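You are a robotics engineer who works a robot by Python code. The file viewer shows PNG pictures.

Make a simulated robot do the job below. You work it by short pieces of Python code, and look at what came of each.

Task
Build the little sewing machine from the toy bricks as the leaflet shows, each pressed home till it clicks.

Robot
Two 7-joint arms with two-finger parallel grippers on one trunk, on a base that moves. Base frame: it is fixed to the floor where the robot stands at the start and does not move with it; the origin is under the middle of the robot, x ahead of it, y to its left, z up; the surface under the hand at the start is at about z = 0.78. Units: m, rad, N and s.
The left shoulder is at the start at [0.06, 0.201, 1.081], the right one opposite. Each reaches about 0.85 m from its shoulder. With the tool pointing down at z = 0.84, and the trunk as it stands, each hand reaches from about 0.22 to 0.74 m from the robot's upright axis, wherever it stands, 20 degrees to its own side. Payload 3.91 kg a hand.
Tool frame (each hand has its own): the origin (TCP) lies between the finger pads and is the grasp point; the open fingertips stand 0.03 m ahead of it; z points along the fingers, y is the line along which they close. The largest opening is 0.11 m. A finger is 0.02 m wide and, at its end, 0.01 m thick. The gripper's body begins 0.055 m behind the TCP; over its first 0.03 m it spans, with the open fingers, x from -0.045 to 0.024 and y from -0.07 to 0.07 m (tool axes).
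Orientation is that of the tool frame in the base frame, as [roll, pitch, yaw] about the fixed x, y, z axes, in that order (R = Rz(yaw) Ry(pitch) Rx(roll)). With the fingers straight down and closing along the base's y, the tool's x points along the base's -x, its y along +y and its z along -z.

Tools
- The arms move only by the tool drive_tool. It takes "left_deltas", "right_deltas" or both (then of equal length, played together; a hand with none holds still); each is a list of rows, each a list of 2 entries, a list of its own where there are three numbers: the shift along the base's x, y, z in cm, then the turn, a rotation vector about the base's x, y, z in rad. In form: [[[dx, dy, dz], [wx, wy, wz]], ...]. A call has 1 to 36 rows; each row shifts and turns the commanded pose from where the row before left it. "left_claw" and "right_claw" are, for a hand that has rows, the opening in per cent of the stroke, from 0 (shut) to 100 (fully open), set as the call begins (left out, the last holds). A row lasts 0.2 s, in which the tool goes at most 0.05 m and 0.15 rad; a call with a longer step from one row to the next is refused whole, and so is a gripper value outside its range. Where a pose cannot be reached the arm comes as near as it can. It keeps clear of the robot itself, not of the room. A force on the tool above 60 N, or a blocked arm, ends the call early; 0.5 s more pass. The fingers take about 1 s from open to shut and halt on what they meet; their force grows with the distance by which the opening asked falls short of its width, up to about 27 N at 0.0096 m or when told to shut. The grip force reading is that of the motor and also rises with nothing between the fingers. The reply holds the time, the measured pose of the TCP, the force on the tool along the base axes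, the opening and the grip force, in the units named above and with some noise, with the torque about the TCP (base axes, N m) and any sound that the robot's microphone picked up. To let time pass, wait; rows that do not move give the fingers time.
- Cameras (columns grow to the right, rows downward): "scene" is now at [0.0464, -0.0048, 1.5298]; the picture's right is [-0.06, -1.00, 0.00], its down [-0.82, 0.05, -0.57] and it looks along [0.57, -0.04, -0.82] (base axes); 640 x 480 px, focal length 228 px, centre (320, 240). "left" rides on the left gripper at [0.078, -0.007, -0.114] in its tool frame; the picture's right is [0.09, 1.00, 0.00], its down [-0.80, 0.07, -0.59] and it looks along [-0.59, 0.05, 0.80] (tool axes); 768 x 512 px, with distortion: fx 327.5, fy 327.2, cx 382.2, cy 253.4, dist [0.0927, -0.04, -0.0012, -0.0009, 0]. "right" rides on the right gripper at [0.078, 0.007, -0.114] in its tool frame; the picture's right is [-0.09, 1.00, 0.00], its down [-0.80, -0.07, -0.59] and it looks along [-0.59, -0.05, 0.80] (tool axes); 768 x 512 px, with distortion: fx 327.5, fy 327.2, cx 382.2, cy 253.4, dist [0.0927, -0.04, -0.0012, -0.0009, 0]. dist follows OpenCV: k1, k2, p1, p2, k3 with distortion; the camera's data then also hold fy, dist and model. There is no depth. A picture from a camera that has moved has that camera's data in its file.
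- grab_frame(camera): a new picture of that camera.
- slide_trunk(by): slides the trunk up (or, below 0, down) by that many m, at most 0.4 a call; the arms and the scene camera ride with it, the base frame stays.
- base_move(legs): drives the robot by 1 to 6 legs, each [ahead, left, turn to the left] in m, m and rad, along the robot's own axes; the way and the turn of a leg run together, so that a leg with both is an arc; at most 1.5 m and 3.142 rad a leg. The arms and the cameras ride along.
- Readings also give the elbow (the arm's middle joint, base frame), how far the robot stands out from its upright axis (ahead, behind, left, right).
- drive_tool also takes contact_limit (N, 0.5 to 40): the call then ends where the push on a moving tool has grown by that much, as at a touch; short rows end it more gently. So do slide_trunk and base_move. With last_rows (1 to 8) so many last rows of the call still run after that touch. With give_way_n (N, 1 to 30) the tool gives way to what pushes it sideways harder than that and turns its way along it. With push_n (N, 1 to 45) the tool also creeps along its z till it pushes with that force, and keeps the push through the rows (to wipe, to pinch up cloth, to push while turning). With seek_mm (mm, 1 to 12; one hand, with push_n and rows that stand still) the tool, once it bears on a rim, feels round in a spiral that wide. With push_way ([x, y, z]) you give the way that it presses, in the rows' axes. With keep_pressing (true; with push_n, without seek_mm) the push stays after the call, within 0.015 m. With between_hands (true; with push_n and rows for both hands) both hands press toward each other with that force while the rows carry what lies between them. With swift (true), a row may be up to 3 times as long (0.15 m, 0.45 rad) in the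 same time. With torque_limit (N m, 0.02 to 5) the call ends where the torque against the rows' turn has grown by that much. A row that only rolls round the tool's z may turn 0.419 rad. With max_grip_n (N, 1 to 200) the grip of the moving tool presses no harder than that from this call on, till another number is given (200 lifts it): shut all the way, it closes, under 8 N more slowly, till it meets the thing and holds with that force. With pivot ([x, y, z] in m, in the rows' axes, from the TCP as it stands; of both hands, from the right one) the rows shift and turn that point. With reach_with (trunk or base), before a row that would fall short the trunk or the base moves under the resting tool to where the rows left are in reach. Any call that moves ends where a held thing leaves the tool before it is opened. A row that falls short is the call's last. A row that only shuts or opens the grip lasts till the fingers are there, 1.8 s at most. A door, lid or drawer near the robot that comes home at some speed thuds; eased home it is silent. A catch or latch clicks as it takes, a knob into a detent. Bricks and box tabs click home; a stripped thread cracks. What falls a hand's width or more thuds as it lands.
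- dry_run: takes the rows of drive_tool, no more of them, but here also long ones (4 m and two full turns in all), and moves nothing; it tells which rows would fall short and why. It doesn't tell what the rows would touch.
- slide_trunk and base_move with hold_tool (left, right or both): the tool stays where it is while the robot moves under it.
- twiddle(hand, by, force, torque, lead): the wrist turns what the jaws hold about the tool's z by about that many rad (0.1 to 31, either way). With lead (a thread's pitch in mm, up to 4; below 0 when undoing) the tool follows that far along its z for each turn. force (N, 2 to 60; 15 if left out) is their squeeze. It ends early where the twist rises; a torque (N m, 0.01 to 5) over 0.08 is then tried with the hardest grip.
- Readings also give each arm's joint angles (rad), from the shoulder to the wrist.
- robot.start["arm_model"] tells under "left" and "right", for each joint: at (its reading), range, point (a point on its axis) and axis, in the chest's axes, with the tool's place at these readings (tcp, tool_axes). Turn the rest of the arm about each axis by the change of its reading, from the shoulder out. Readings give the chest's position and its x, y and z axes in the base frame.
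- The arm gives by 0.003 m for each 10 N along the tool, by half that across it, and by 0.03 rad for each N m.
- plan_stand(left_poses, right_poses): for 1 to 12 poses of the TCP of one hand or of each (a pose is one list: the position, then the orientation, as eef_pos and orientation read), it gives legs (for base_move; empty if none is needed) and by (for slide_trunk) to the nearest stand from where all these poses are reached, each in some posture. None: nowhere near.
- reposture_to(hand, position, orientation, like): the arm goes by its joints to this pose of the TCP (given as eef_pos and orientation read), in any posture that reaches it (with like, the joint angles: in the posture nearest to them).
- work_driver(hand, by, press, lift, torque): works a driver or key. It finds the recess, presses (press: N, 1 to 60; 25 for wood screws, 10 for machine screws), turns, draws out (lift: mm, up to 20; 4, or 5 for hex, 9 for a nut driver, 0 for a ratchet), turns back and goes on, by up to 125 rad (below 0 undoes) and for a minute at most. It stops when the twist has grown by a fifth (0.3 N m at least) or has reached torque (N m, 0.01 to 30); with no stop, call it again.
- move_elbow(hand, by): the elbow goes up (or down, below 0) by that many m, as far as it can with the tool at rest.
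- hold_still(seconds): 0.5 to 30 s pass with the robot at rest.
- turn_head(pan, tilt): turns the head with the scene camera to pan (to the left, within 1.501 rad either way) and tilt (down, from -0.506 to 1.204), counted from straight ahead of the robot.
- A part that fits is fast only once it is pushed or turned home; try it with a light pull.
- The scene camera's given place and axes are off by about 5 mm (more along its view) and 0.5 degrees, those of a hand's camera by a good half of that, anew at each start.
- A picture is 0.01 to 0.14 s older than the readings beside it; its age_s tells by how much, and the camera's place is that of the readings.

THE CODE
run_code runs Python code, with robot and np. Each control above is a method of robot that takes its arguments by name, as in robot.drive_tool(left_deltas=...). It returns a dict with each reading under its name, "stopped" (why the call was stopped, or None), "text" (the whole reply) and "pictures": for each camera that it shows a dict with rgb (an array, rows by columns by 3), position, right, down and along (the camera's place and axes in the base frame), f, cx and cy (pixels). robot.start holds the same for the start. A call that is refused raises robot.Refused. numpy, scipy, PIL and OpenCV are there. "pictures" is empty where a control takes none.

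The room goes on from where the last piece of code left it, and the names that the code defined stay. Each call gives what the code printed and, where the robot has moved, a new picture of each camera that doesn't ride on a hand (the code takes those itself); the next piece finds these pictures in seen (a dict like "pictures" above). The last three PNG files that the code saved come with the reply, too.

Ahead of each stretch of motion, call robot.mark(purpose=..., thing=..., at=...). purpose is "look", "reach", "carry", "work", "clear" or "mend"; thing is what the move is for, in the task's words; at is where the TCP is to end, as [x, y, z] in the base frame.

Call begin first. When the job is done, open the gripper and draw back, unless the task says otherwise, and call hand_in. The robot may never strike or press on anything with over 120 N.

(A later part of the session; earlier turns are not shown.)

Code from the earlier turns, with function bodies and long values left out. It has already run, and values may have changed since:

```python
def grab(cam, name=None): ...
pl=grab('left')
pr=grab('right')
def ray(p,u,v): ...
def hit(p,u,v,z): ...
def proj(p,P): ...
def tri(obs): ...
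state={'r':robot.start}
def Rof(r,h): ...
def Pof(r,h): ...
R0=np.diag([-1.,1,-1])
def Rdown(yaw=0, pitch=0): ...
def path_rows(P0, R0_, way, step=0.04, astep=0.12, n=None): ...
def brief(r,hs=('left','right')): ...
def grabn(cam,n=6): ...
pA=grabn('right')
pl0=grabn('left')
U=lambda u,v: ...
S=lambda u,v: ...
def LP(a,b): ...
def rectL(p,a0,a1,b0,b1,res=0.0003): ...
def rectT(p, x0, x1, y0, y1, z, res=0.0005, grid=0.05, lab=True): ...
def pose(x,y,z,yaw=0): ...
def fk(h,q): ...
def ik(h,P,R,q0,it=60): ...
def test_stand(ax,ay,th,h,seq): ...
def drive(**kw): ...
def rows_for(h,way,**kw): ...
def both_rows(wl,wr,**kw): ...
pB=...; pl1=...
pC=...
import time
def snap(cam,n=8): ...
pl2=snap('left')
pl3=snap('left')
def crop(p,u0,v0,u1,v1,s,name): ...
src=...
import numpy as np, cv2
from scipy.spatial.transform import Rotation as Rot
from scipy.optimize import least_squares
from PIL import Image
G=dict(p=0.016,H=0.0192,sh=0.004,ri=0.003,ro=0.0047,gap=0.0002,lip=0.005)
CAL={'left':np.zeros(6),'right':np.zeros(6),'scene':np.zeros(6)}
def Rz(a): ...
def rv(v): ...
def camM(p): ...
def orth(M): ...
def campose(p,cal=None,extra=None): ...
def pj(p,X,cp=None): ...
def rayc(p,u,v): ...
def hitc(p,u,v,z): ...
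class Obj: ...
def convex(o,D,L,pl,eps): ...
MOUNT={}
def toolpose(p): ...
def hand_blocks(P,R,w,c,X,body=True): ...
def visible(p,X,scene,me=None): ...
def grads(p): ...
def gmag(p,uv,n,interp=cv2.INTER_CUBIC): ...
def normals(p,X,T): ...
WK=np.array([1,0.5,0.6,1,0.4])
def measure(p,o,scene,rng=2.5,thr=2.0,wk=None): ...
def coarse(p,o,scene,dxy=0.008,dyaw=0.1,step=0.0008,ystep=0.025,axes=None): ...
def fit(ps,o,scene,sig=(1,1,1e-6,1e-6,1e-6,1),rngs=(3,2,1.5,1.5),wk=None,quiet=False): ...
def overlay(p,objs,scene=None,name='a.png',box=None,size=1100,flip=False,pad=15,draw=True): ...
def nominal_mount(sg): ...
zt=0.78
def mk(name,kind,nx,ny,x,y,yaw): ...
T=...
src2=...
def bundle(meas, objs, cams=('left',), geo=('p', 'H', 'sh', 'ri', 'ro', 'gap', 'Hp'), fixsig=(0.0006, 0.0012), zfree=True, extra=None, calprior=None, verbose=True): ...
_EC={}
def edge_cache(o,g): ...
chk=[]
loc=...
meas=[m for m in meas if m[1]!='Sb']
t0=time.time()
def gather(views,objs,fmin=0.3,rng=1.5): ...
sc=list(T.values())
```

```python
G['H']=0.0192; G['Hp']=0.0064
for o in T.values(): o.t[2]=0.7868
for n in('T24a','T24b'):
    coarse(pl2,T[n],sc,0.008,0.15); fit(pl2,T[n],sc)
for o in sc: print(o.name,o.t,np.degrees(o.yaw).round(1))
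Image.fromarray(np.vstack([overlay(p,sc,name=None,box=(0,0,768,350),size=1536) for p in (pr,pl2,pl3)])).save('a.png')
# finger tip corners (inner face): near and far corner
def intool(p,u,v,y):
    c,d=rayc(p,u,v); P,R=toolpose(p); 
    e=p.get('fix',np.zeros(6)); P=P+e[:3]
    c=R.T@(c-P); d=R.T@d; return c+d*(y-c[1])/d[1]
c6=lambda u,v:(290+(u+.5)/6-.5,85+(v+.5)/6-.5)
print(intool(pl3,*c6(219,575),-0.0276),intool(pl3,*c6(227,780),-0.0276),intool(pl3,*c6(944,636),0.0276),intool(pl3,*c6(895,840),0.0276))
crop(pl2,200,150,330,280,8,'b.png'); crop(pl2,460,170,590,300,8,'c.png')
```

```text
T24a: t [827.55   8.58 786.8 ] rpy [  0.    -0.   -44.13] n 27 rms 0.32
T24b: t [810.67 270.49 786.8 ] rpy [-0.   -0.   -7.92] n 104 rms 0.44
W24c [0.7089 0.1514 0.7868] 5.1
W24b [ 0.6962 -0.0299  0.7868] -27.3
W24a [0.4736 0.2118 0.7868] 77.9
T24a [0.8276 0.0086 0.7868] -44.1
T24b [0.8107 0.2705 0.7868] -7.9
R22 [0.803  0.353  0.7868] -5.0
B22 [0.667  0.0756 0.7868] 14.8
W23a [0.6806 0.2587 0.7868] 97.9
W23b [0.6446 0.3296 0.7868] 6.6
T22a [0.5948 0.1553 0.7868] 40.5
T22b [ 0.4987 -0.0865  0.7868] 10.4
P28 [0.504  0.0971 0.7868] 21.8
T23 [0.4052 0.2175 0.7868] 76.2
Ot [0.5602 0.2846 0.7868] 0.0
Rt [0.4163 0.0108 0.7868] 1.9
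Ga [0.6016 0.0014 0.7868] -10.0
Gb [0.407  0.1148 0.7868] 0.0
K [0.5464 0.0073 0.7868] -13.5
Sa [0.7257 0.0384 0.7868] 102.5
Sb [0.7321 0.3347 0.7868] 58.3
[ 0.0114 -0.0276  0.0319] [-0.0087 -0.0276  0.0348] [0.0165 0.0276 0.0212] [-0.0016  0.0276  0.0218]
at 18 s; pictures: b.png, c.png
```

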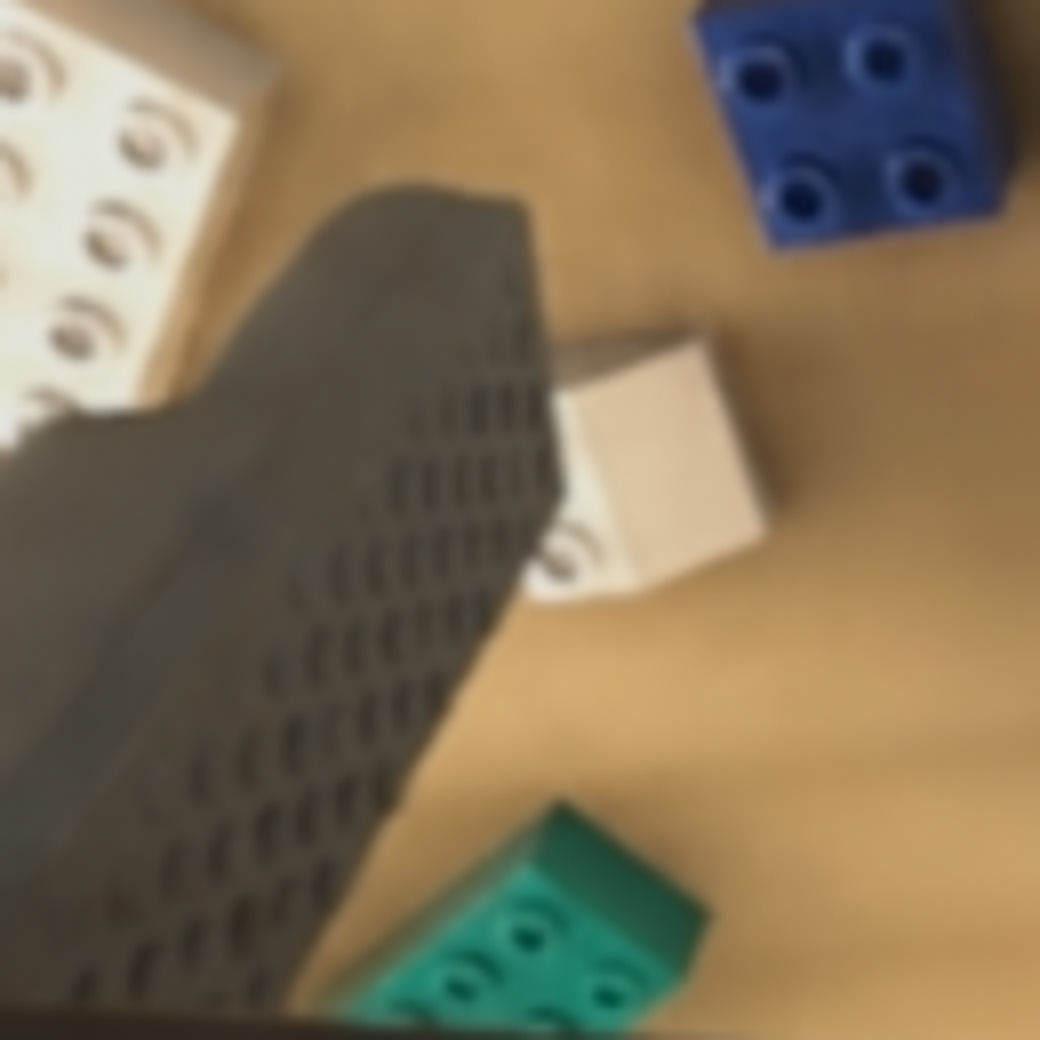

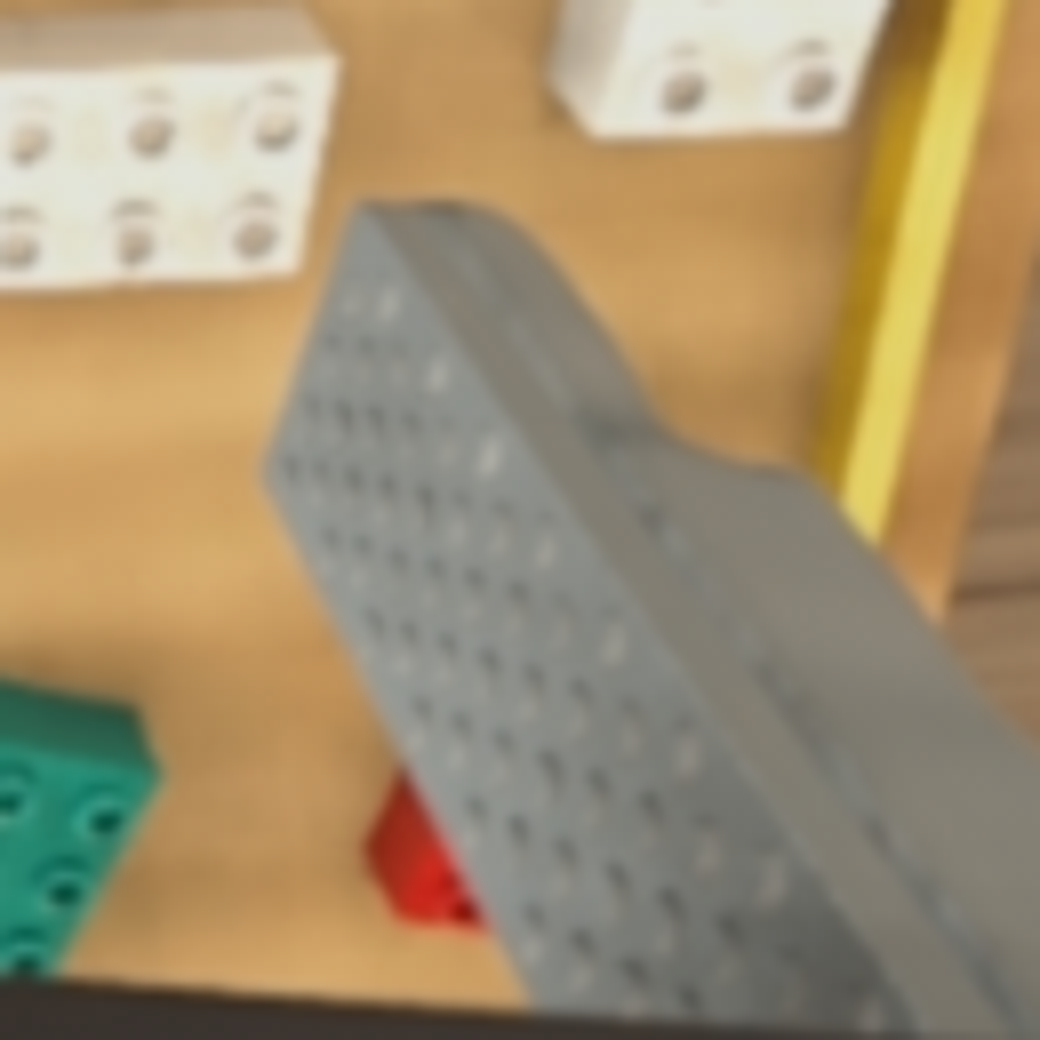

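```python
cb=lambda u,v:(200+(u+.5)/8-.5,150+(v+.5)/8-.5); cc=lambda u,v:(460+(u+.5)/8-.5,170+(v+.5)/8-.5)
FT={'left':[(cb(527,201),1,-0.1097/2),(cb(567,495),-1,-0.1097/2),(cc(357,200),1,0.1097/2),(cc(262,465),-1,0.1097/2),
 (c6(220,574),1,-0.0552/2),(c6(228,780),-1,-0.0552/2),(c6(943,635),1,0.0552/2),(c6(894,840),-1,0.0552/2)]}
def tipres(h,cal,wx,zt,dy,p):
    M,t=MOUNT[h]; cp=(t+M@cal[:3],M@rv(cal[3:]))
    X=np.array([[sx*wx,y+np.sign(y)*dy,zt] for _,sx,y in FT[h]]); return (pj(p,X,cp)-np.array([f[0] for f in FT[h]])).ravel()
def f(x): return np.r_[tipres('left',x[:6],*x[6:],pl2)/0.4,x[:3]/0.002,(x[3:6]-CAL['left'][3:])/0.002,(x[6]-0.01)/0.001,(x[7]-0.03)/0.001,x[8]/0.0005]
so=least_squares(f,np.r_[CAL['left'],0.01,0.03,0],x_scale=1e-3); print(so.x*1000, np.sqrt(np.diag(np.linalg.inv(so.jac.T@so.jac)))*1000); print(so.fun[:16]*0.4)
print(MOUNT['left'][0]@so.x[:3])
```

```text
[-1.0053  1.9695  3.1084  1.3094 -2.5317 -1.7196  9.2827 29.668   0.4517] [0.3368 0.6128 0.931  1.9674 1.8958 1.2291 0.0846 0.9034 0.1899]
[ 0.1088 -0.1696  0.1161 -0.7673 -0.116   0.1103  0.0434  0.4738  0.2686  0.005  -0.4499  0.8256 -0.2218 -0.0391  0.2276 -0.3755]
[-0.0035 -0.0007  0.0013]
at 18 s; pictures: none, as the robot has not moved
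```

```python
def ex_left(x,sl): return tipres('left',x[sl['left']],0.0093,0.030,0.00045,pl2)/0.4
CAL['left']=so.x[:6].copy()
bundle(meas,T,geo=('p','sh','ri','ro','gap'),extra=ex_left)
zt=T['W24c'].t[2]
for o in T.values(): o.t[2]=zt
src3=r'''
def localize(p,objs,scene,rngs=(3,2,1.5),sig=(0.0007,0.0013),wk=None,quiet=False):
    x=np.array(p.get('fix',np.zeros(6)),float); s=np.array([sig[0]]*3+[sig[1]]*3)
    for rng in rngs:
        p['fix']=x.copy(); ms=[]
        for o in objs:
            idx,m,n,w=measure(p,o,scene,rng,wk=wk)
            if len(idx)>8: ms.append((o.edges()[0][idx]@o.R.T+o.t,m,n,w))
        if not ms: return
        X,m,n,w=[np.concatenate(a) for a in zip(*ms)]
        def res(y): return ((pj(p,X,campose(p,None,y*s))-m)*n).sum(1)*w
        def full(y):
            e=res(y); return np.r_[np.sign(e)*0.4*np.sqrt(np.log1p((e/0.4)**2))/0.8,y]
        x=least_squares(full,x/s).x*s
    p['fix']=x
    if not quiet: print('  view fix',np.round(x*1000,2),'n',len(X),'rms %.2f'%np.sqrt(np.mean(res(x/s)**2)))
def tool(p):
    Rm,tm=MOUNT[p['cam']]; M=orth(camM(p)); e=p.get('fix',np.zeros(6))
    c=np.array(p['position'])+e[:3]; R=rv(e[3:])@M@Rm.T
    # keep the tool rigid with the corrected camera
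    cc,Mc=campose(p); k=CAL[p['cam']]
    return cc-R@(tm+Rm@k[:3]),R
'''
open('vis3.py','w').write(src3); exec(src3)
toolpose=tool
print(tool(pl3),T['W24c'].t,np.degrees(T['W24c'].yaw))
print(tipres('left',CAL['left'],0.0093,0.030,0.00045,pl2))
```

```text
n 5585 rms 0.413 med 0.198
   left [-0.92  2.23  3.42  4.19 -3.04 -1.36] +- [0.22 0.25 0.24 1.52 1.29 1.22]
   p [16.02] +- [0.04]
   sh [4.37] +- [0.06]
   ri [2.63] +- [0.02]
   ro [4.73] +- [0.05]
   gap [0.35] +- [0.05]
   ztray [783.67] +- [0.87]
   view 0 left [ 0.19  0.46  1.1   0.89 -1.51 -0.01]
   view 1 left [ 0.11  0.17  0.3  -0.07  0.9  -0.74]
   view 2 left [ 0.11  0.01  0.29 -0.78  0.42  1.34]
   view 3 left [-0.41 -0.63 -1.7  -0.74  0.77  0.01]
(array([0.7144, 0.1519, 0.8753]), array([[-0.9974, -0.0721, -0.0007],
       [-0.0721,  0.9974, -0.0027],
       [ 0.0009, -0.0027, -1.    ]])) [0.7131 0.1501 0.7837] 4.858349547737777
[ 0.1336 -0.1766  0.1391 -0.6726 -0.1349  0.0134  0.0548  0.5004  0.2599 -0.0268 -0.449   0.9009 -0.2548 -0.1161  0.22   -0.3346]
at 18 s; pictures: none, as the robot has not moved
```

```python
est={'left':tool(pl3),'right':(Pof(state['r'],'right'),Rof(state['r'],'right'))}
def go(h,way,claw=None,step=0.04,astep=0.12,n=None,pre=0,post=0,check=False,show=True,**kw):
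    P,R=est[h]; rows=path_rows(P,R,way,step=step,astep=astep,n=n)
    Z=[[0,0,0],[0,0,0]]; rows=[Z]*pre+rows+[Z]*post
    if check:
        d=robot.dry_run(**{f'{h}_deltas':rows})['text']
        if 'every row' not in d: raise RuntimeError(d)
    a={f'{h}_deltas':rows}; a.update(kw)
    if claw is not None: a[f'{h}_claw']=claw
    r=drive(**a)
    if r['stopped'] or 'push_n' in kw: est[h]=(Pof(r,h),Rof(r,h))
    else: est[h]=(np.array(way[-1][0],float),way[-1][1])
    if show: say(r,h)
    return r
STD=('time_s','left_','right_','left joints','right joints','trunk travel','robot x','stands out','chest','head pan')
def say(r,h):
    print(f"t {r['time_s']} {h} {r[h+'_eef_pos']} {r[h+'_orientation']} F {r[h+'_contact_force']} T {r[h+'_ft_torque']} w {r[h+'_grip_width']} gf {r[h+'_grip_force']}"+(f" STOP {r['stopped']}" if r['stopped'] else ''))
    for l in r['text'].split('\n'):
        if l and not l.startswith(STD): print('    |',l)
def grip(h,claw,n=1,**kw):
    r=drive(**{f'{h}_deltas':[[[0,0,0],[0,0,0]]]*n,f'{h}_claw':claw},**kw); say(r,h); return r
def look(h,n=4):
    p=snap(h,n); p['w']=state['r'][f'{h}_grip_width']; return p
UP=np.array([0,0,1.])
o=T['W24c']; Pg=o.t+UP*0.0365; Rg=Rdown(o.yaw)
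robot.mark(purpose='reach',thing='white 2x4 brick',at=Pg.tolist())
go('left',[(Pg,Rg)],step=0.025)
pg0=look('left')
sc=list(T.values()); localize(pg0,[T[n] for n in('W24c','Sa','W23a')],sc); print(tool(pg0)[0]-Pg)
overlay(pg0,[T[n] for n in('W24c','Sa','W23a')],sc,box=(0,0,768,330),size=1536);
```

```text
t 19.2 left [0.7133, 0.1502, 0.8199] [3.136, 0.001, -3.059] F [0.7, -0.4, -0.3] T [0.01, 0.01, 0.01] w 0.0552 gf 0.1
  view fix [ 0.95  0.12 -0.79  1.2   0.49 -1.88] n 606 rms 0.36
[ 0.0001  0.0004 -0.0006]
at 19 s; pictures: scene, a.png
```

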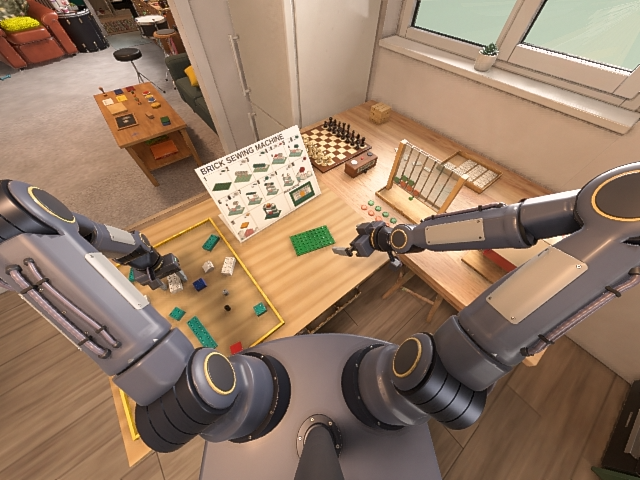

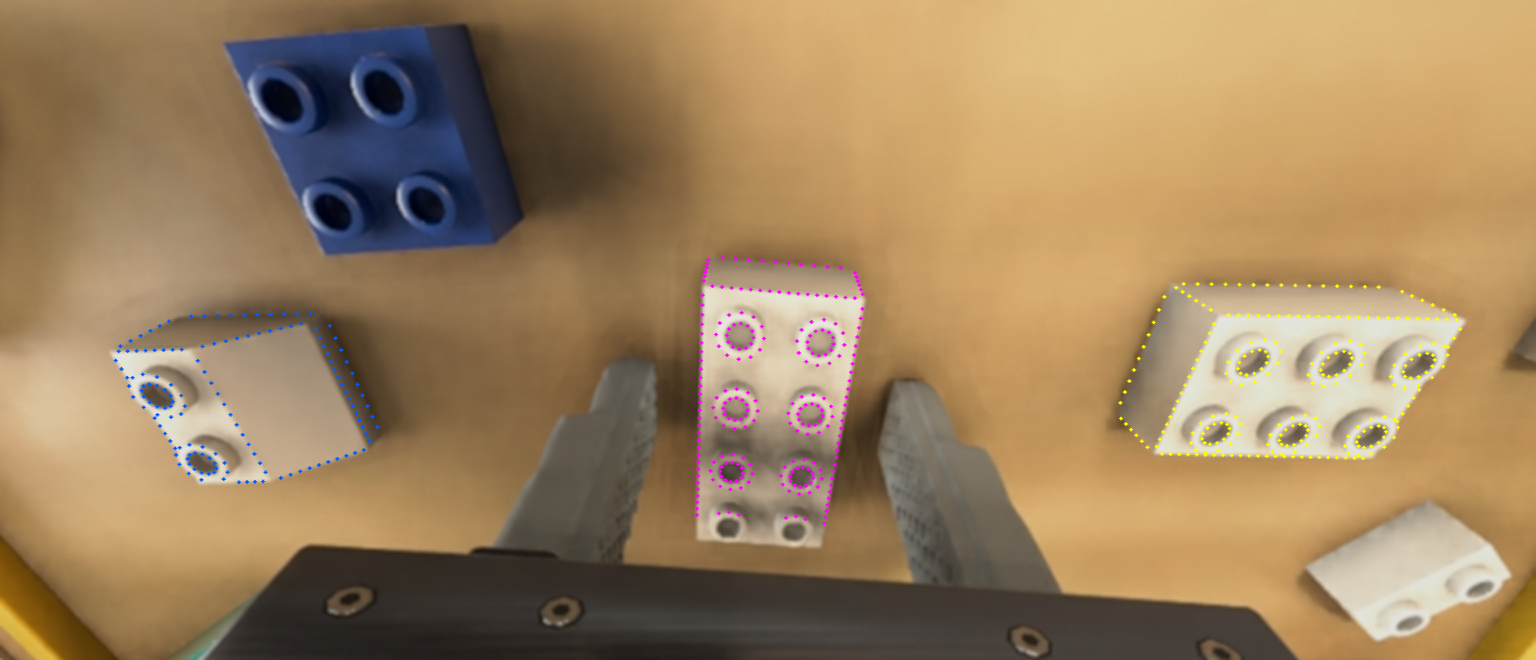

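```python
src=src.replace("box(-0.06,0.028,-0.08,0.08,-0.16,-0.052)","box(-0.06,0.024,-0.08,0.08,-0.16,-0.055)")
i0=src.index('def hand_blocks'); i1=src.index('def visible'); exec(src[i0:i1])
est['left']=tool(pg0)
grip('left',0)
pg1=look('left'); localize(pg1,[T[n] for n in('Sa','W23a','B22')],sc)
held=T['W24c'].copy(); s2=[held]+[o for o in sc if o.name!='W24c']; fit(pg1,held,s2,sig=(1,1,1,1,1,1))
def inhand(p,o):
    P,R=tool(p); t=R.T@(o.t-P); Rr=R.T@o.R; print('  in hand mm',np.round(t*1000,2),'rpy',np.round(Rot.from_matrix(R0.T@Rr).as_euler('xyz',degrees=True),2)); return t,Rr
IH=inhand(pg1,held)
overlay(pg1,[held],s2,name='a.png',size=700,pad=30)
pr1=look('right')
cs=[hitc(pC,*U(*q),0.786) for q in((570,848),(912,921),(940,787),(668,750))]; print(np.array(cs))
B=Obj('base','base',10,6,[*np.mean(cs,0)[:2],0.78],np.radians(-91.5)); B.grp='table'
coarse(pr1,B,[B],0.008,0.05,ystep=0.0125); fit(pr1,B,[B],sig=(1,1,0.003,1e-6,1e-6,1))
overlay(pr1,[B],name='b.png',flip=True);
```

```text
t 20.2 left [0.7145, 0.1499, 0.8213] [3.136, -0.001, -3.059] F [0.3, -0.1, 0.3] T [0.03, 0.01, -0.02] w 0.031 gf 26.8
  view fix [ 0.24  0.06 -0.51  0.45  0.65  0.89] n 548 rms 0.40
W24c: t [714.18 150.07 784.23] rpy [ 0.26 -0.06  4.47] n 259 rms 0.38
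  in hand mm [-0.59  0.07 35.9 ] rpy [ 0.03 -0.28 -0.14]
[[ 0.6431 -0.2797  0.786 ]
 [ 0.6365 -0.4365  0.786 ]
 [ 0.7317 -0.4407  0.786 ]
 [ 0.736  -0.2823  0.786 ]]
base: t [ 690.59 -356.68  776.49] rpy [ -0.    -0.   -92.67] n 1657 rms 0.37
at 20 s; pictures: scene, a.png, b.png
```

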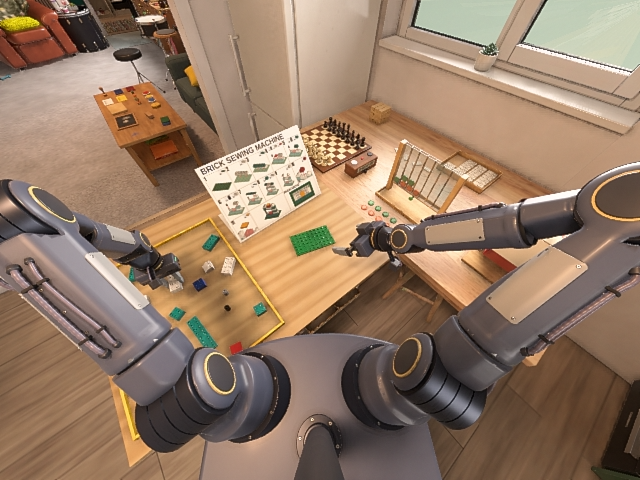

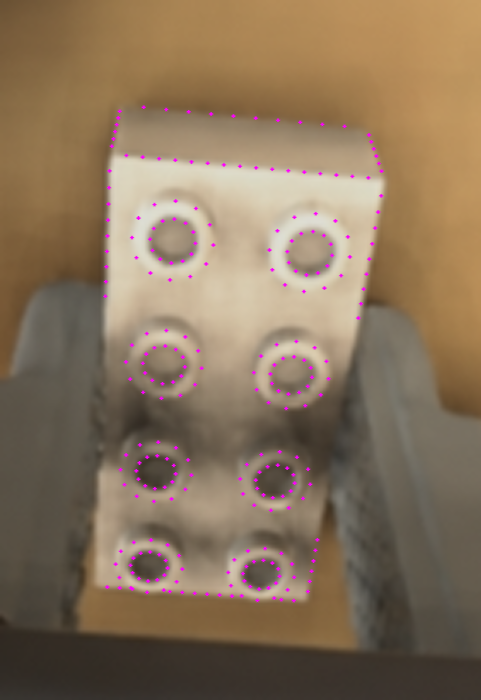

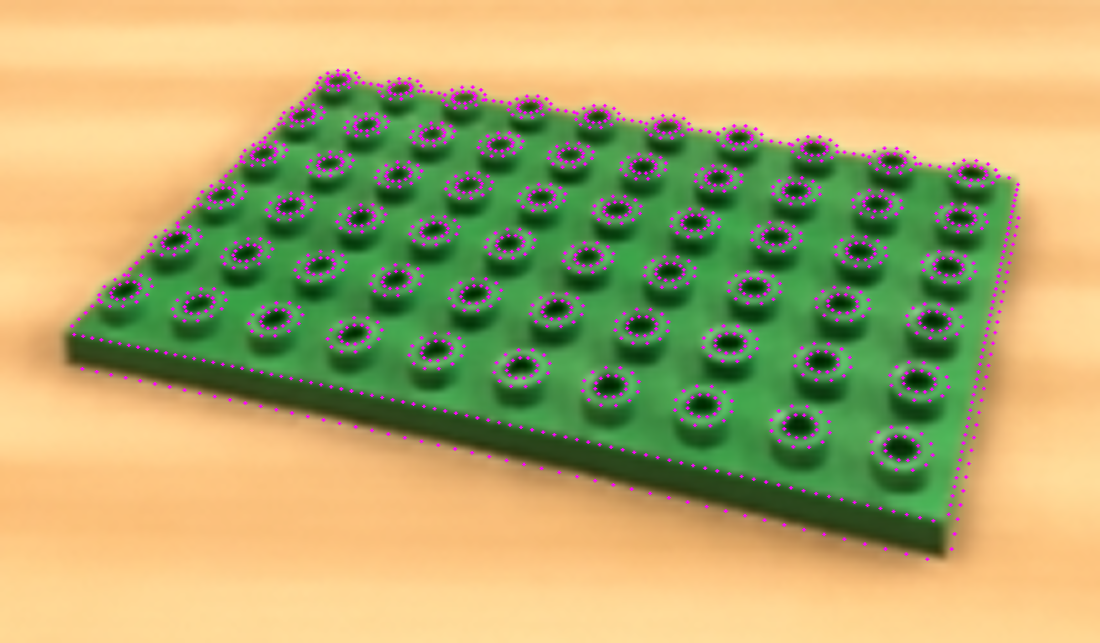

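```python
G['Hb']=0.005; B.t[2]=0.779
def path_rows(P0,R0_,way,step=0.04,astep=0.12,n=None):
    Ps=[np.array(P0,float)]+[np.array(w[0],float) for w in way]; Rs=[R0_]+[w[1] for w in way]
    seg=[max(np.linalg.norm(Ps[i+1]-Ps[i])/step,Rot.from_matrix(Rs[i+1]@Rs[i].T).magnitude()/astep,1e-6) for i in range(len(way))]
    cum=np.r_[0,np.cumsum(seg)]; Tt=cum[-1]
    def wts(n):
        w=np.ones(n)
        if n>=6: w[[0,-1]]=0.3; w[[1,-2]]=0.7
        elif n>=3: w[[0,-1]]=0.5
        return w
    if n is None:
        n=1
        while wts(n).sum()<Tt: n+=1
    w=wts(n); s=np.r_[0,np.cumsum(w)]/w.sum()*Tt; out=[]
    for t in s:
        i=min(np.searchsorted(cum,t,side='right')-1,len(way)-1); a=(t-cum[i])/seg[i]
        out.append((Ps[i]+(Ps[i+1]-Ps[i])*a, rv(Rot.from_matrix(Rs[i+1]@Rs[i].T).as_rotvec()*a)@Rs[i]))
    return [[((out[k+1][0]-out[k][0])*100).tolist(),Rot.from_matrix(out[k+1][1]@out[k][1].T).as_rotvec().tolist()] for k in range(n)]
def arcway(h,P1,R1,h0=0.12,h1=0.08,turn=None,straight=0.0,via=None,N=40):
    P0,Ra=est[h]; P0=P0+UP*straight; P1=np.array(P1,float)
    C=[P0,P0+UP*h0]+([np.array(via,float)] if via is not None else [])+[P1+UP*h1,P1]
    from math import comb
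    n=len(C)-1; t=np.linspace(0,1,N+1); X=sum(comb(n,k)*((1-t)**(n-k)*t**k)[:,None]*C[k] for k in range(n+1))
    w=Rot.from_matrix(R1@Ra.T).as_rotvec()
    if turn is not None and np.sign(w[2])!=turn: w=w*(1-2*np.pi/np.linalg.norm(w))
    a=np.clip((t-0.08)/0.88,0,1); a=0.5*a+0.5*a*a*(3-2*a)
    return [(X[k],rv(w*a[k])@Ra) for k in range(0 if straight else 1,N+1)]
def slot(name,kind,nx,ny,col,row,lev,flip=False):
    # lev: height of the underside above the plate's top
    t=B.t+B.R@np.array([(col+nx/2-5)*G['p'],(row+ny/2-3)*G['p'],G['Hb']+lev]); o=Obj(name,kind,nx,ny,t,R=B.R@Rz(np.pi if flip else 0)); o.spec=(kind,nx,ny,col,row,lev,flip); return o
def tool_for(ih,tgt,yaw_hint,dz=0):
    # tool pose that puts the held piece (in-hand pose ih) on tgt, taking the symmetric turn nearest yaw_hint
    t,Rr=ih; best=None
    ks={'slope':[0],'round':[None]}.get(tgt.kind,[0,1,2,3] if tgt.nx==tgt.ny else [0,2])
    for k in ks:
        R=Rdown(yaw_hint) if k is None else tgt.R@Rz(k*np.pi/2)@Rr.T
        e=Rot.from_matrix(R@Rdown(yaw_hint).T).magnitude()
        if best is None or e<best[0]: best=(e,R)
    R=best[1]; return tgt.t+UP*dz-R@t,R
est['left']=tool(pg1); del T['W24c']
tg=slot('W24c','brick',4,2,5,3,0); YP=np.radians(-92.7)
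P,R=tool_for(IH,tg,YP,0.02); R=Rdown(B.yaw); print(P)
robot.mark(purpose='carry',thing='white 2x4 brick',at=(P-UP*0.02).tolist())
go('left',arcway('left',P,R,0.12,0.10),check=True,step=0.045,astep=0.14)
ph=look('left'); Image.fromarray(ph['rgb'][:330]).resize((1536,660),Image.BICUBIC).save('a.png')
pr2=look('right'); Image.fromarray(pr2['rgb'][:330][::-1,::-1]).resize((1536,660),Image.BICUBIC).save('b.png')
print(state['r']['left_joint angles'])
```

```text
[ 0.7051 -0.389   0.8399]
t 24.4 left [0.7053, -0.3877, 0.8384] [-3.135, 0.005, 1.528] F [-0.4, 0.3, 0.5] T [0.02, -0.02, 0.0] w 0.031 gf 27.3
[-0.316, 1.318, 0.124, 0.949, -0.51, 1.063, -0.586]
at 24 s; pictures: scene, a.png, b.png
```

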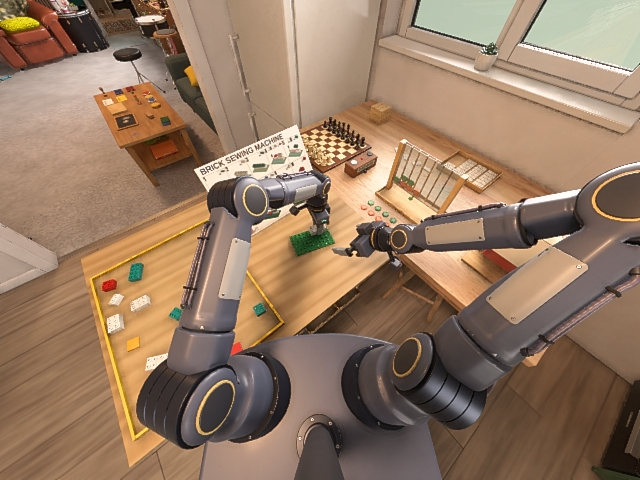

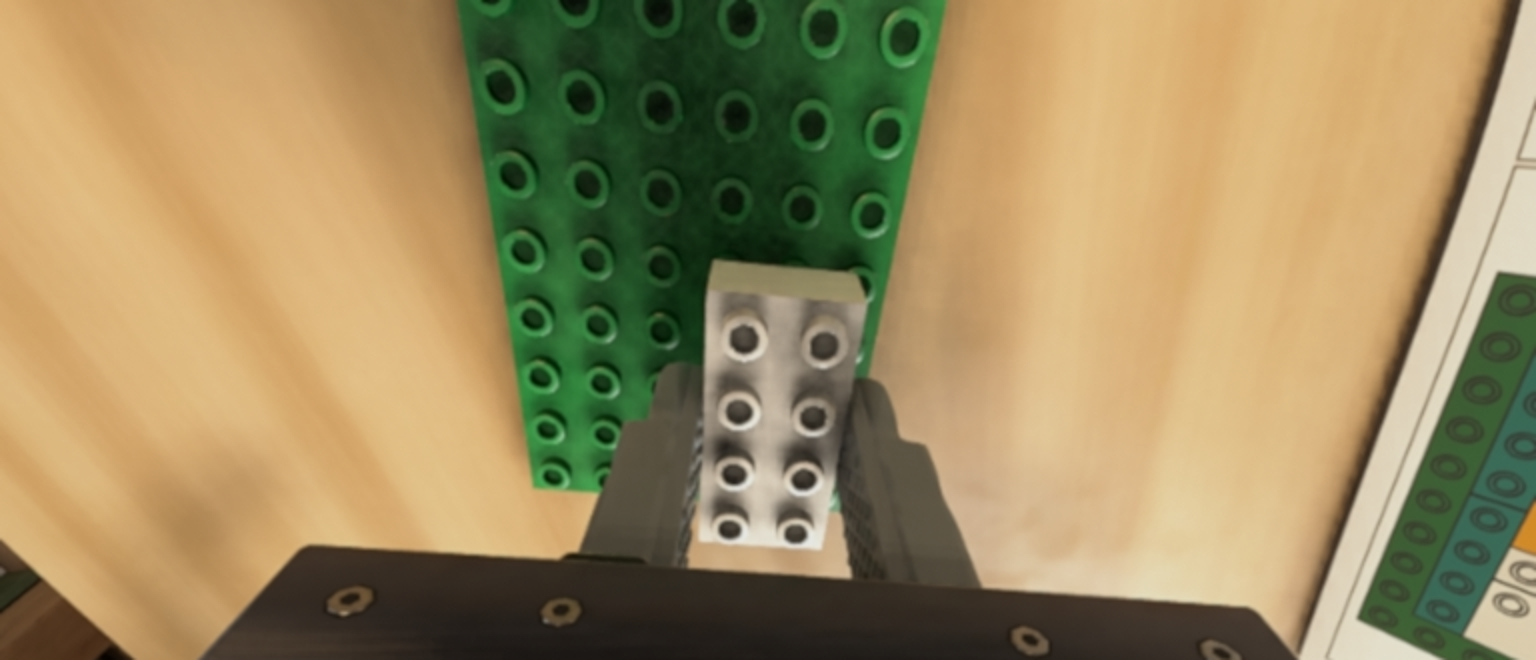

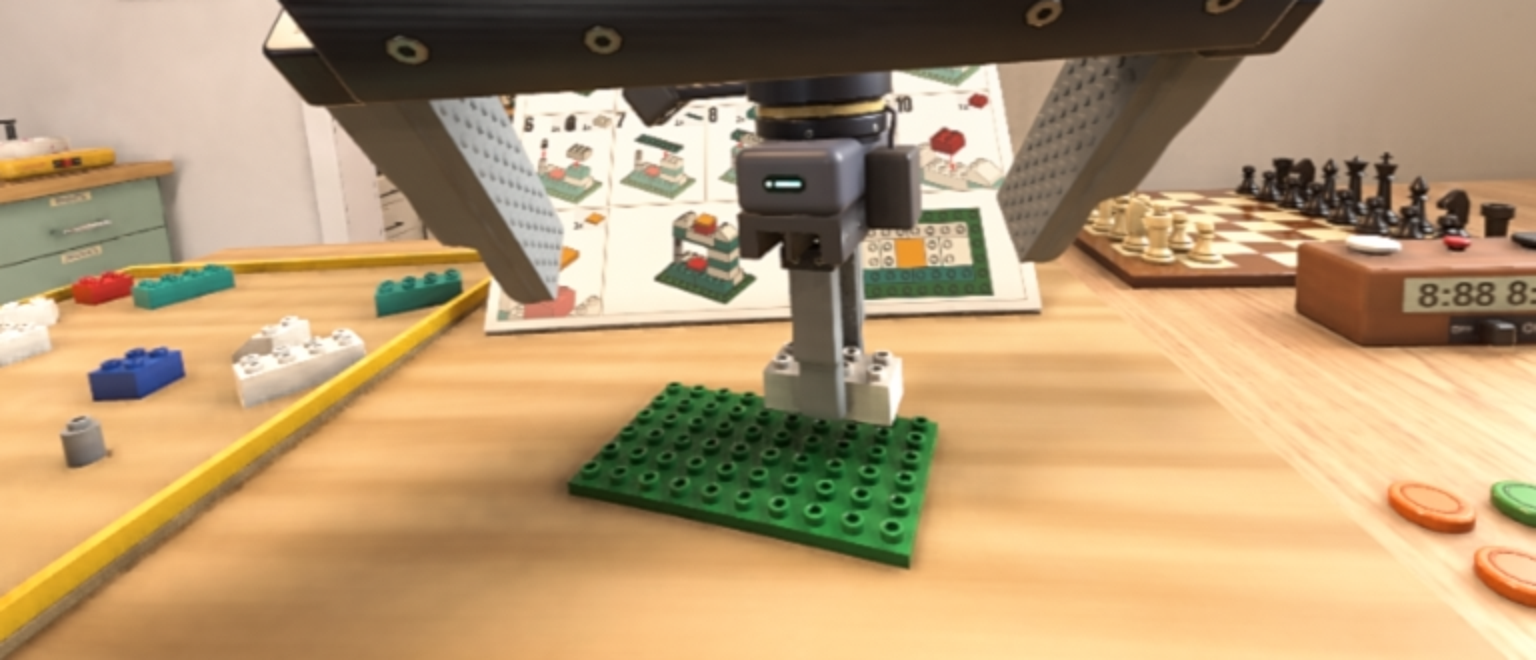

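```python
def held_obj(p,tmpl,ih):
    P,R=tool(p); o=tmpl.copy(); o.t=P+R@ih[0]; o.R=R@ih[1]; return o
held=held_obj(ph,tg,IH); s2=[B,held]
fit(ph,held,s2,sig=(1,1,1,1,1,1)); IH2=inhand(ph,held)
B2=B.copy(); s2=[B2,held]; coarse(ph,B2,s2,0.007,0.025,ystep=0.0125); fit(ph,B2,s2,sig=(1,1,1,1,1,1))
B3=B2.copy(); B3.R=Rz(B2.yaw); fit(ph,B3,[B3,held],sig=(1,1,1,1e-6,1e-6,1))
overlay(ph,[B3,held],name='a.png'); print(tool(ph)[0],Rot.from_matrix(tool(ph)[1]).as_euler('xyz'))
```

```text
W24c: t [ 704.18 -388.55  804.39] rpy [ -0.61  -0.13 -92.6 ] n 263 rms 0.31
  in hand mm [-0.32  0.04 35.62] rpy [-0.35  0.26 -0.1 ]
base: t [ 684.7  -355.59  779.56] rpy [ -0.3   -0.17 -92.82] n 677 rms 0.40
base: t [ 684.69 -355.56  779.71] rpy [ -0.    -0.   -92.82] n 676 rms 0.41
[ 0.7043 -0.388   0.84  ] [-3.137   0.0068  1.527 ]
at 24 s; pictures: a.png
```

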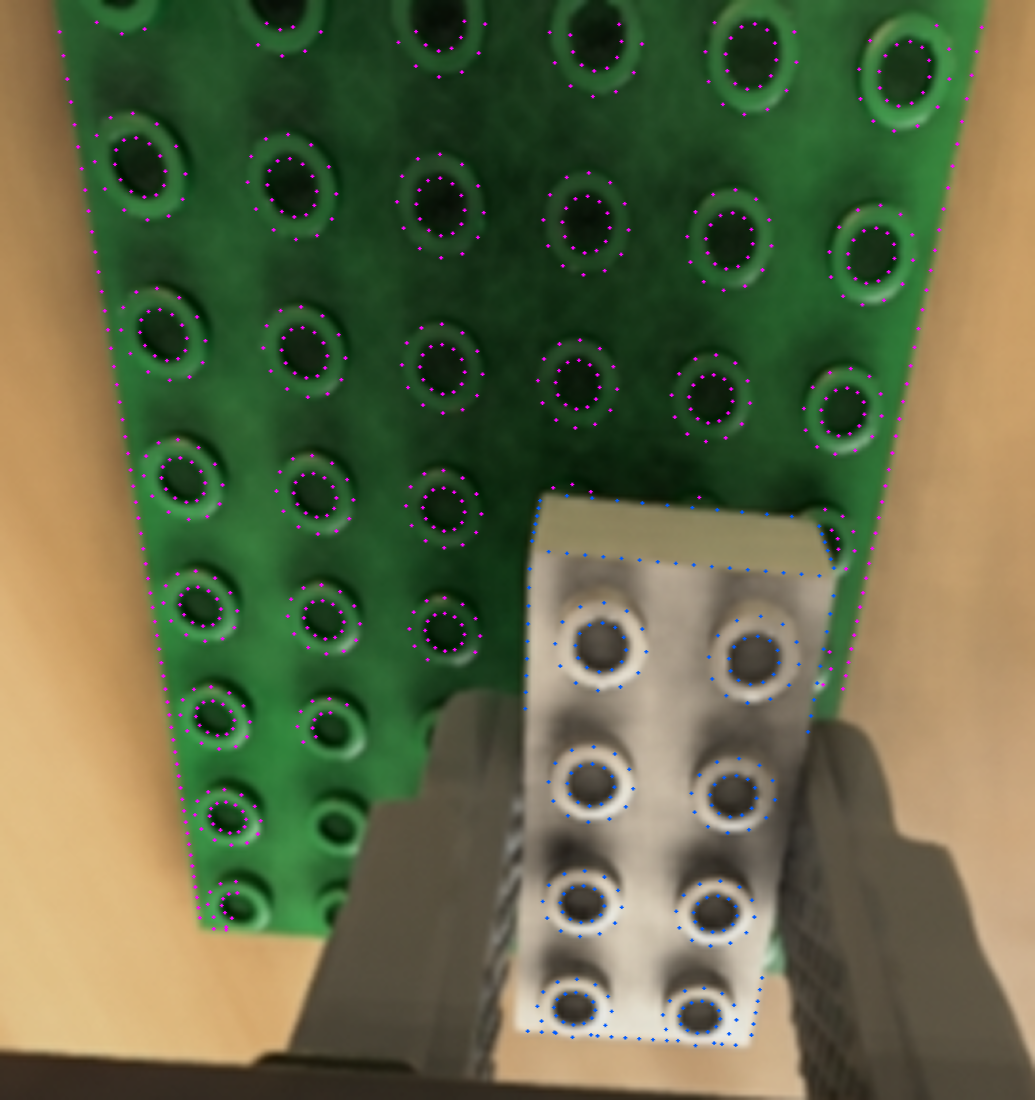

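```python
B.t=B3.t.copy(); B.R=B3.R.copy(); est['left']=tool(ph)
IH=(np.array([-0.00045,0.00005,0.03575]),R0.T@np.eye(3))
tg=slot('W24c','brick',4,2,5,3,0)
P,R=tool_for(IH,tg,YP,G['sh']+0.0015)
go('left',[(P,R)],step=0.008)
def measure_place(h,tg,ih,built,free=True,name='a.png'):
    p=look(h); hd=held_obj(p,tg,ih); s2=built+[hd]
    localize(p,built,s2); hd=held_obj(p,tg,ih); s2=built+[hd]
    fit(p,hd,s2,sig=(1,1,0.001,0.004,0.004,1) if free else (1,1,1e-6,1e-6,1e-6,1),quiet=True); ih2=inhand(p,hd)
    d=B.R.T@(hd.t-tg.t); e=Rot.from_matrix(tg.R.T@hd.R).as_euler('xyz',degrees=True); e[2]=(e[2]+45)%90-45
    print('  off target u,v,z mm',np.round(d*1000,2),'rpy',np.round(e,2),'n',hd.n,'rms %.2f'%hd.rms)
    if name: overlay(p,[hd]+built,s2,name=name,size=900)
    est[h]=tool(p); return p,hd,ih2
built=[B]
p,hd,ih2=measure_place('left',tg,IH,built)
```

```text
t 25.2 left [0.6988, -0.3873, 0.8257] [-3.14, -0.003, 1.519] F [-0.6, 0.4, 1.1] T [0.0, -0.01, 0.0] w 0.031 gf 26.9
  view fix [-0.12  1.21  0.62  0.86 -0.51 -0.59] n 654 rms 0.45
  in hand mm [-0.35  0.17 35.61] rpy [-0.01  0.04 -0.05]
  off target u,v,z mm [ 0.17 -0.4   5.68] rpy [-0.05  0.27 -0.27] n 262 rms 0.34
at 25 s; pictures: scene, a.png
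```

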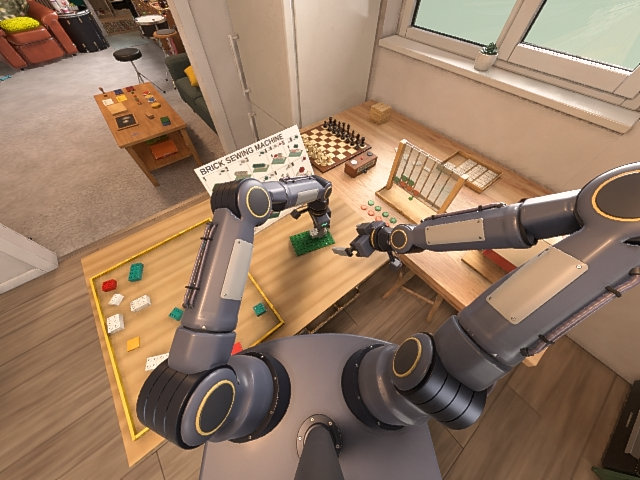

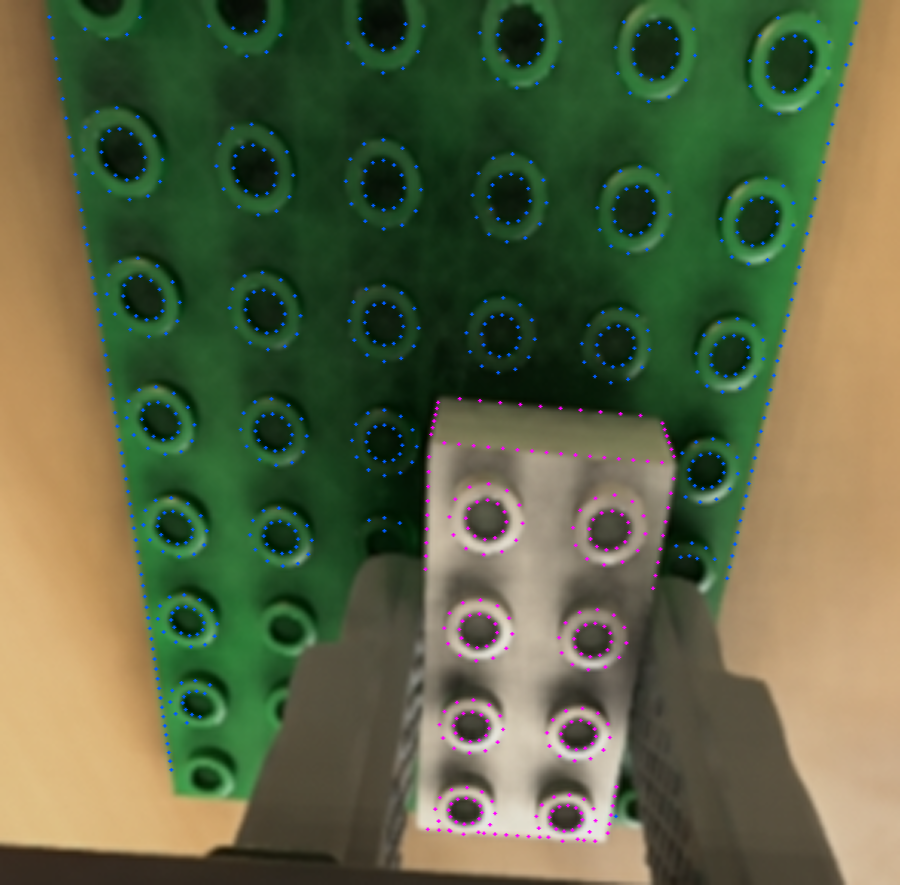

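```python
robot.mark(purpose='work',thing='white 2x4 brick',at=tool_for(ih2,tg,YP)[0].tolist())
dv=tg.t-hd.t; dv[2]=0
Z=[[0,0,0],[0,0,0]]
r=drive(left_deltas=[[(dv*100).tolist(),[0,0,0.003]]]+[Z]*4,push_n=25); say(r,'left')
p,hd,ih2=measure_place('left',tg,IH,built)
```

```text
t 26.4 left [0.7004, -0.3874, 0.8209] [3.141, -0.001, 1.523] F [-3.9, 5.4, 24.8] T [0.06, 0.09, -0.2] w 0.031 gf 27.1
  view fix [ 0.17 -0.16  0.39  0.62 -0.25  3.58] n 652 rms 0.46
  in hand mm [-0.39  0.16 35.66] rpy [-0.01  0.03 -0.03]
  off target u,v,z mm [-0.14  0.04  1.12] rpy [-0.    0.18  0.09] n 262 rms 0.34
at 26 s; pictures: scene, a.png
```

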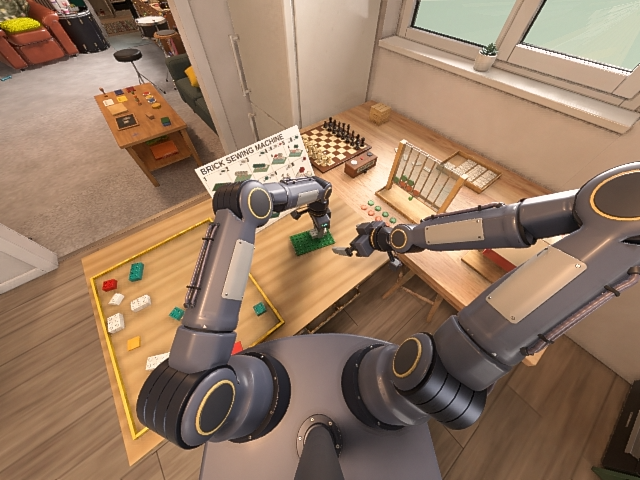

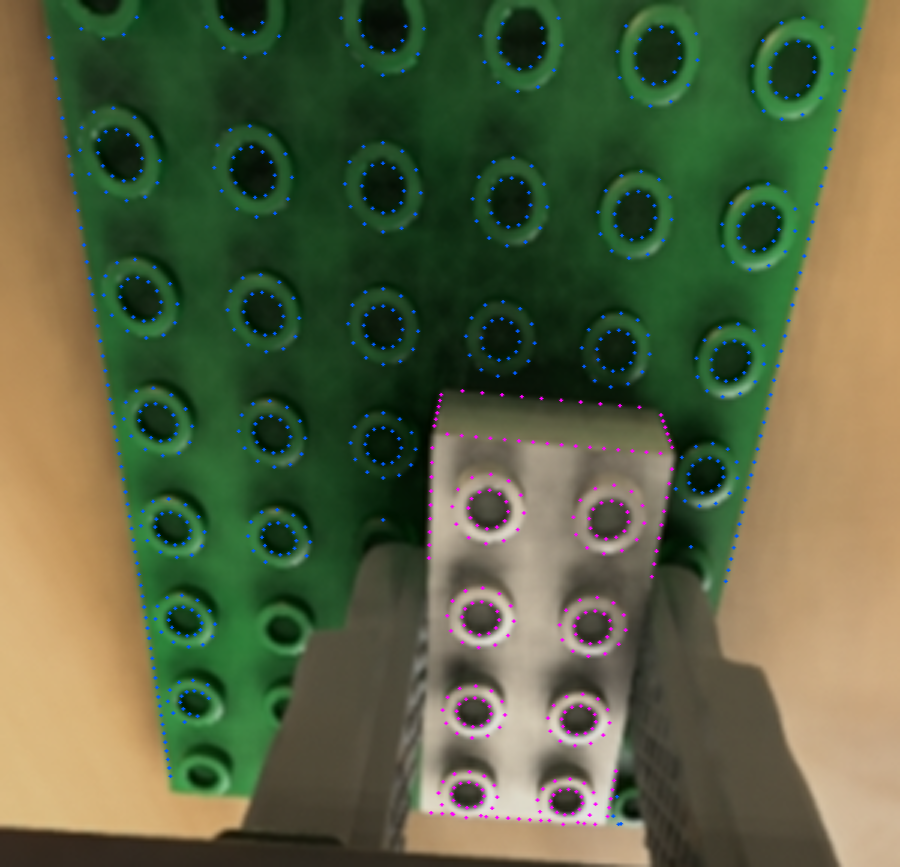

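```python
r=drive(left_deltas=[Z]*4,push_n=38); say(r,'left'); print(r['text'][-300:]); print([k for k in r])
p,hd,ih2=measure_place('left',tg,IH,built,name=None)
pr3=look('right'); Image.fromarray(pr3['rgb'][40:160,280:500][::-1,::-1]).resize((1320,720),Image.BICUBIC).save('b.png')
```

```text
t 27.4 left [0.7004, -0.3875, 0.8209] [3.141, -0.001, 1.523] F [-5.9, 7.0, 37.6] T [0.21, 0.24, -0.13] w 0.031 gf 27.3
 -4.014]
trunk travel left (down, up): [-0.526, 0.064]
robot x, y, heading: [0.1706, -0.137, -0.383]
stands out: [0.647, 0.287, 0.29, 0.46]
chest position: [0.1683, -0.1379, 1.0815]
chest axes: [[0.9283, -0.3717, 0.0008], [0.3717, 0.9283, 0.0003], [-0.0009, 0.0, 1.0]]
head pan, tilt: [-0.063, 0.963]
['stopped', 'text', 'time_s', 'left_eef_pos', 'left_orientation', 'left_contact_force', 'left_mean force', 'left_ft_torque', 'left_grip_width', 'left_grip_force', 'left_joint angles', 'left_elbow', 'right_eef_pos', 'right_orientation', 'right_contact_force', 'right_mean force', 'right_ft_torque', 'right_grip_width', 'right_grip_force', 'right_joint angles', 'right_elbow', "left joints allow a turn about the tool's z of", 'trunk travel left (down, up)', 'robot x, y, heading', 'stands out', 'chest position', 'chest axes', 'head pan, tilt', 'pictures']
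  view fix [ 0.16 -0.06  0.41  0.64 -0.23  3.45] n 650 rms 0.46
  in hand mm [-0.38  0.16 35.65] rpy [-0.01  0.03 -0.04]
  off target u,v,z mm [-0.16  0.05  1.15] rpy [-0.    0.18  0.09] n 262 rms 0.34
at 27 s; pictures: scene, b.png
```

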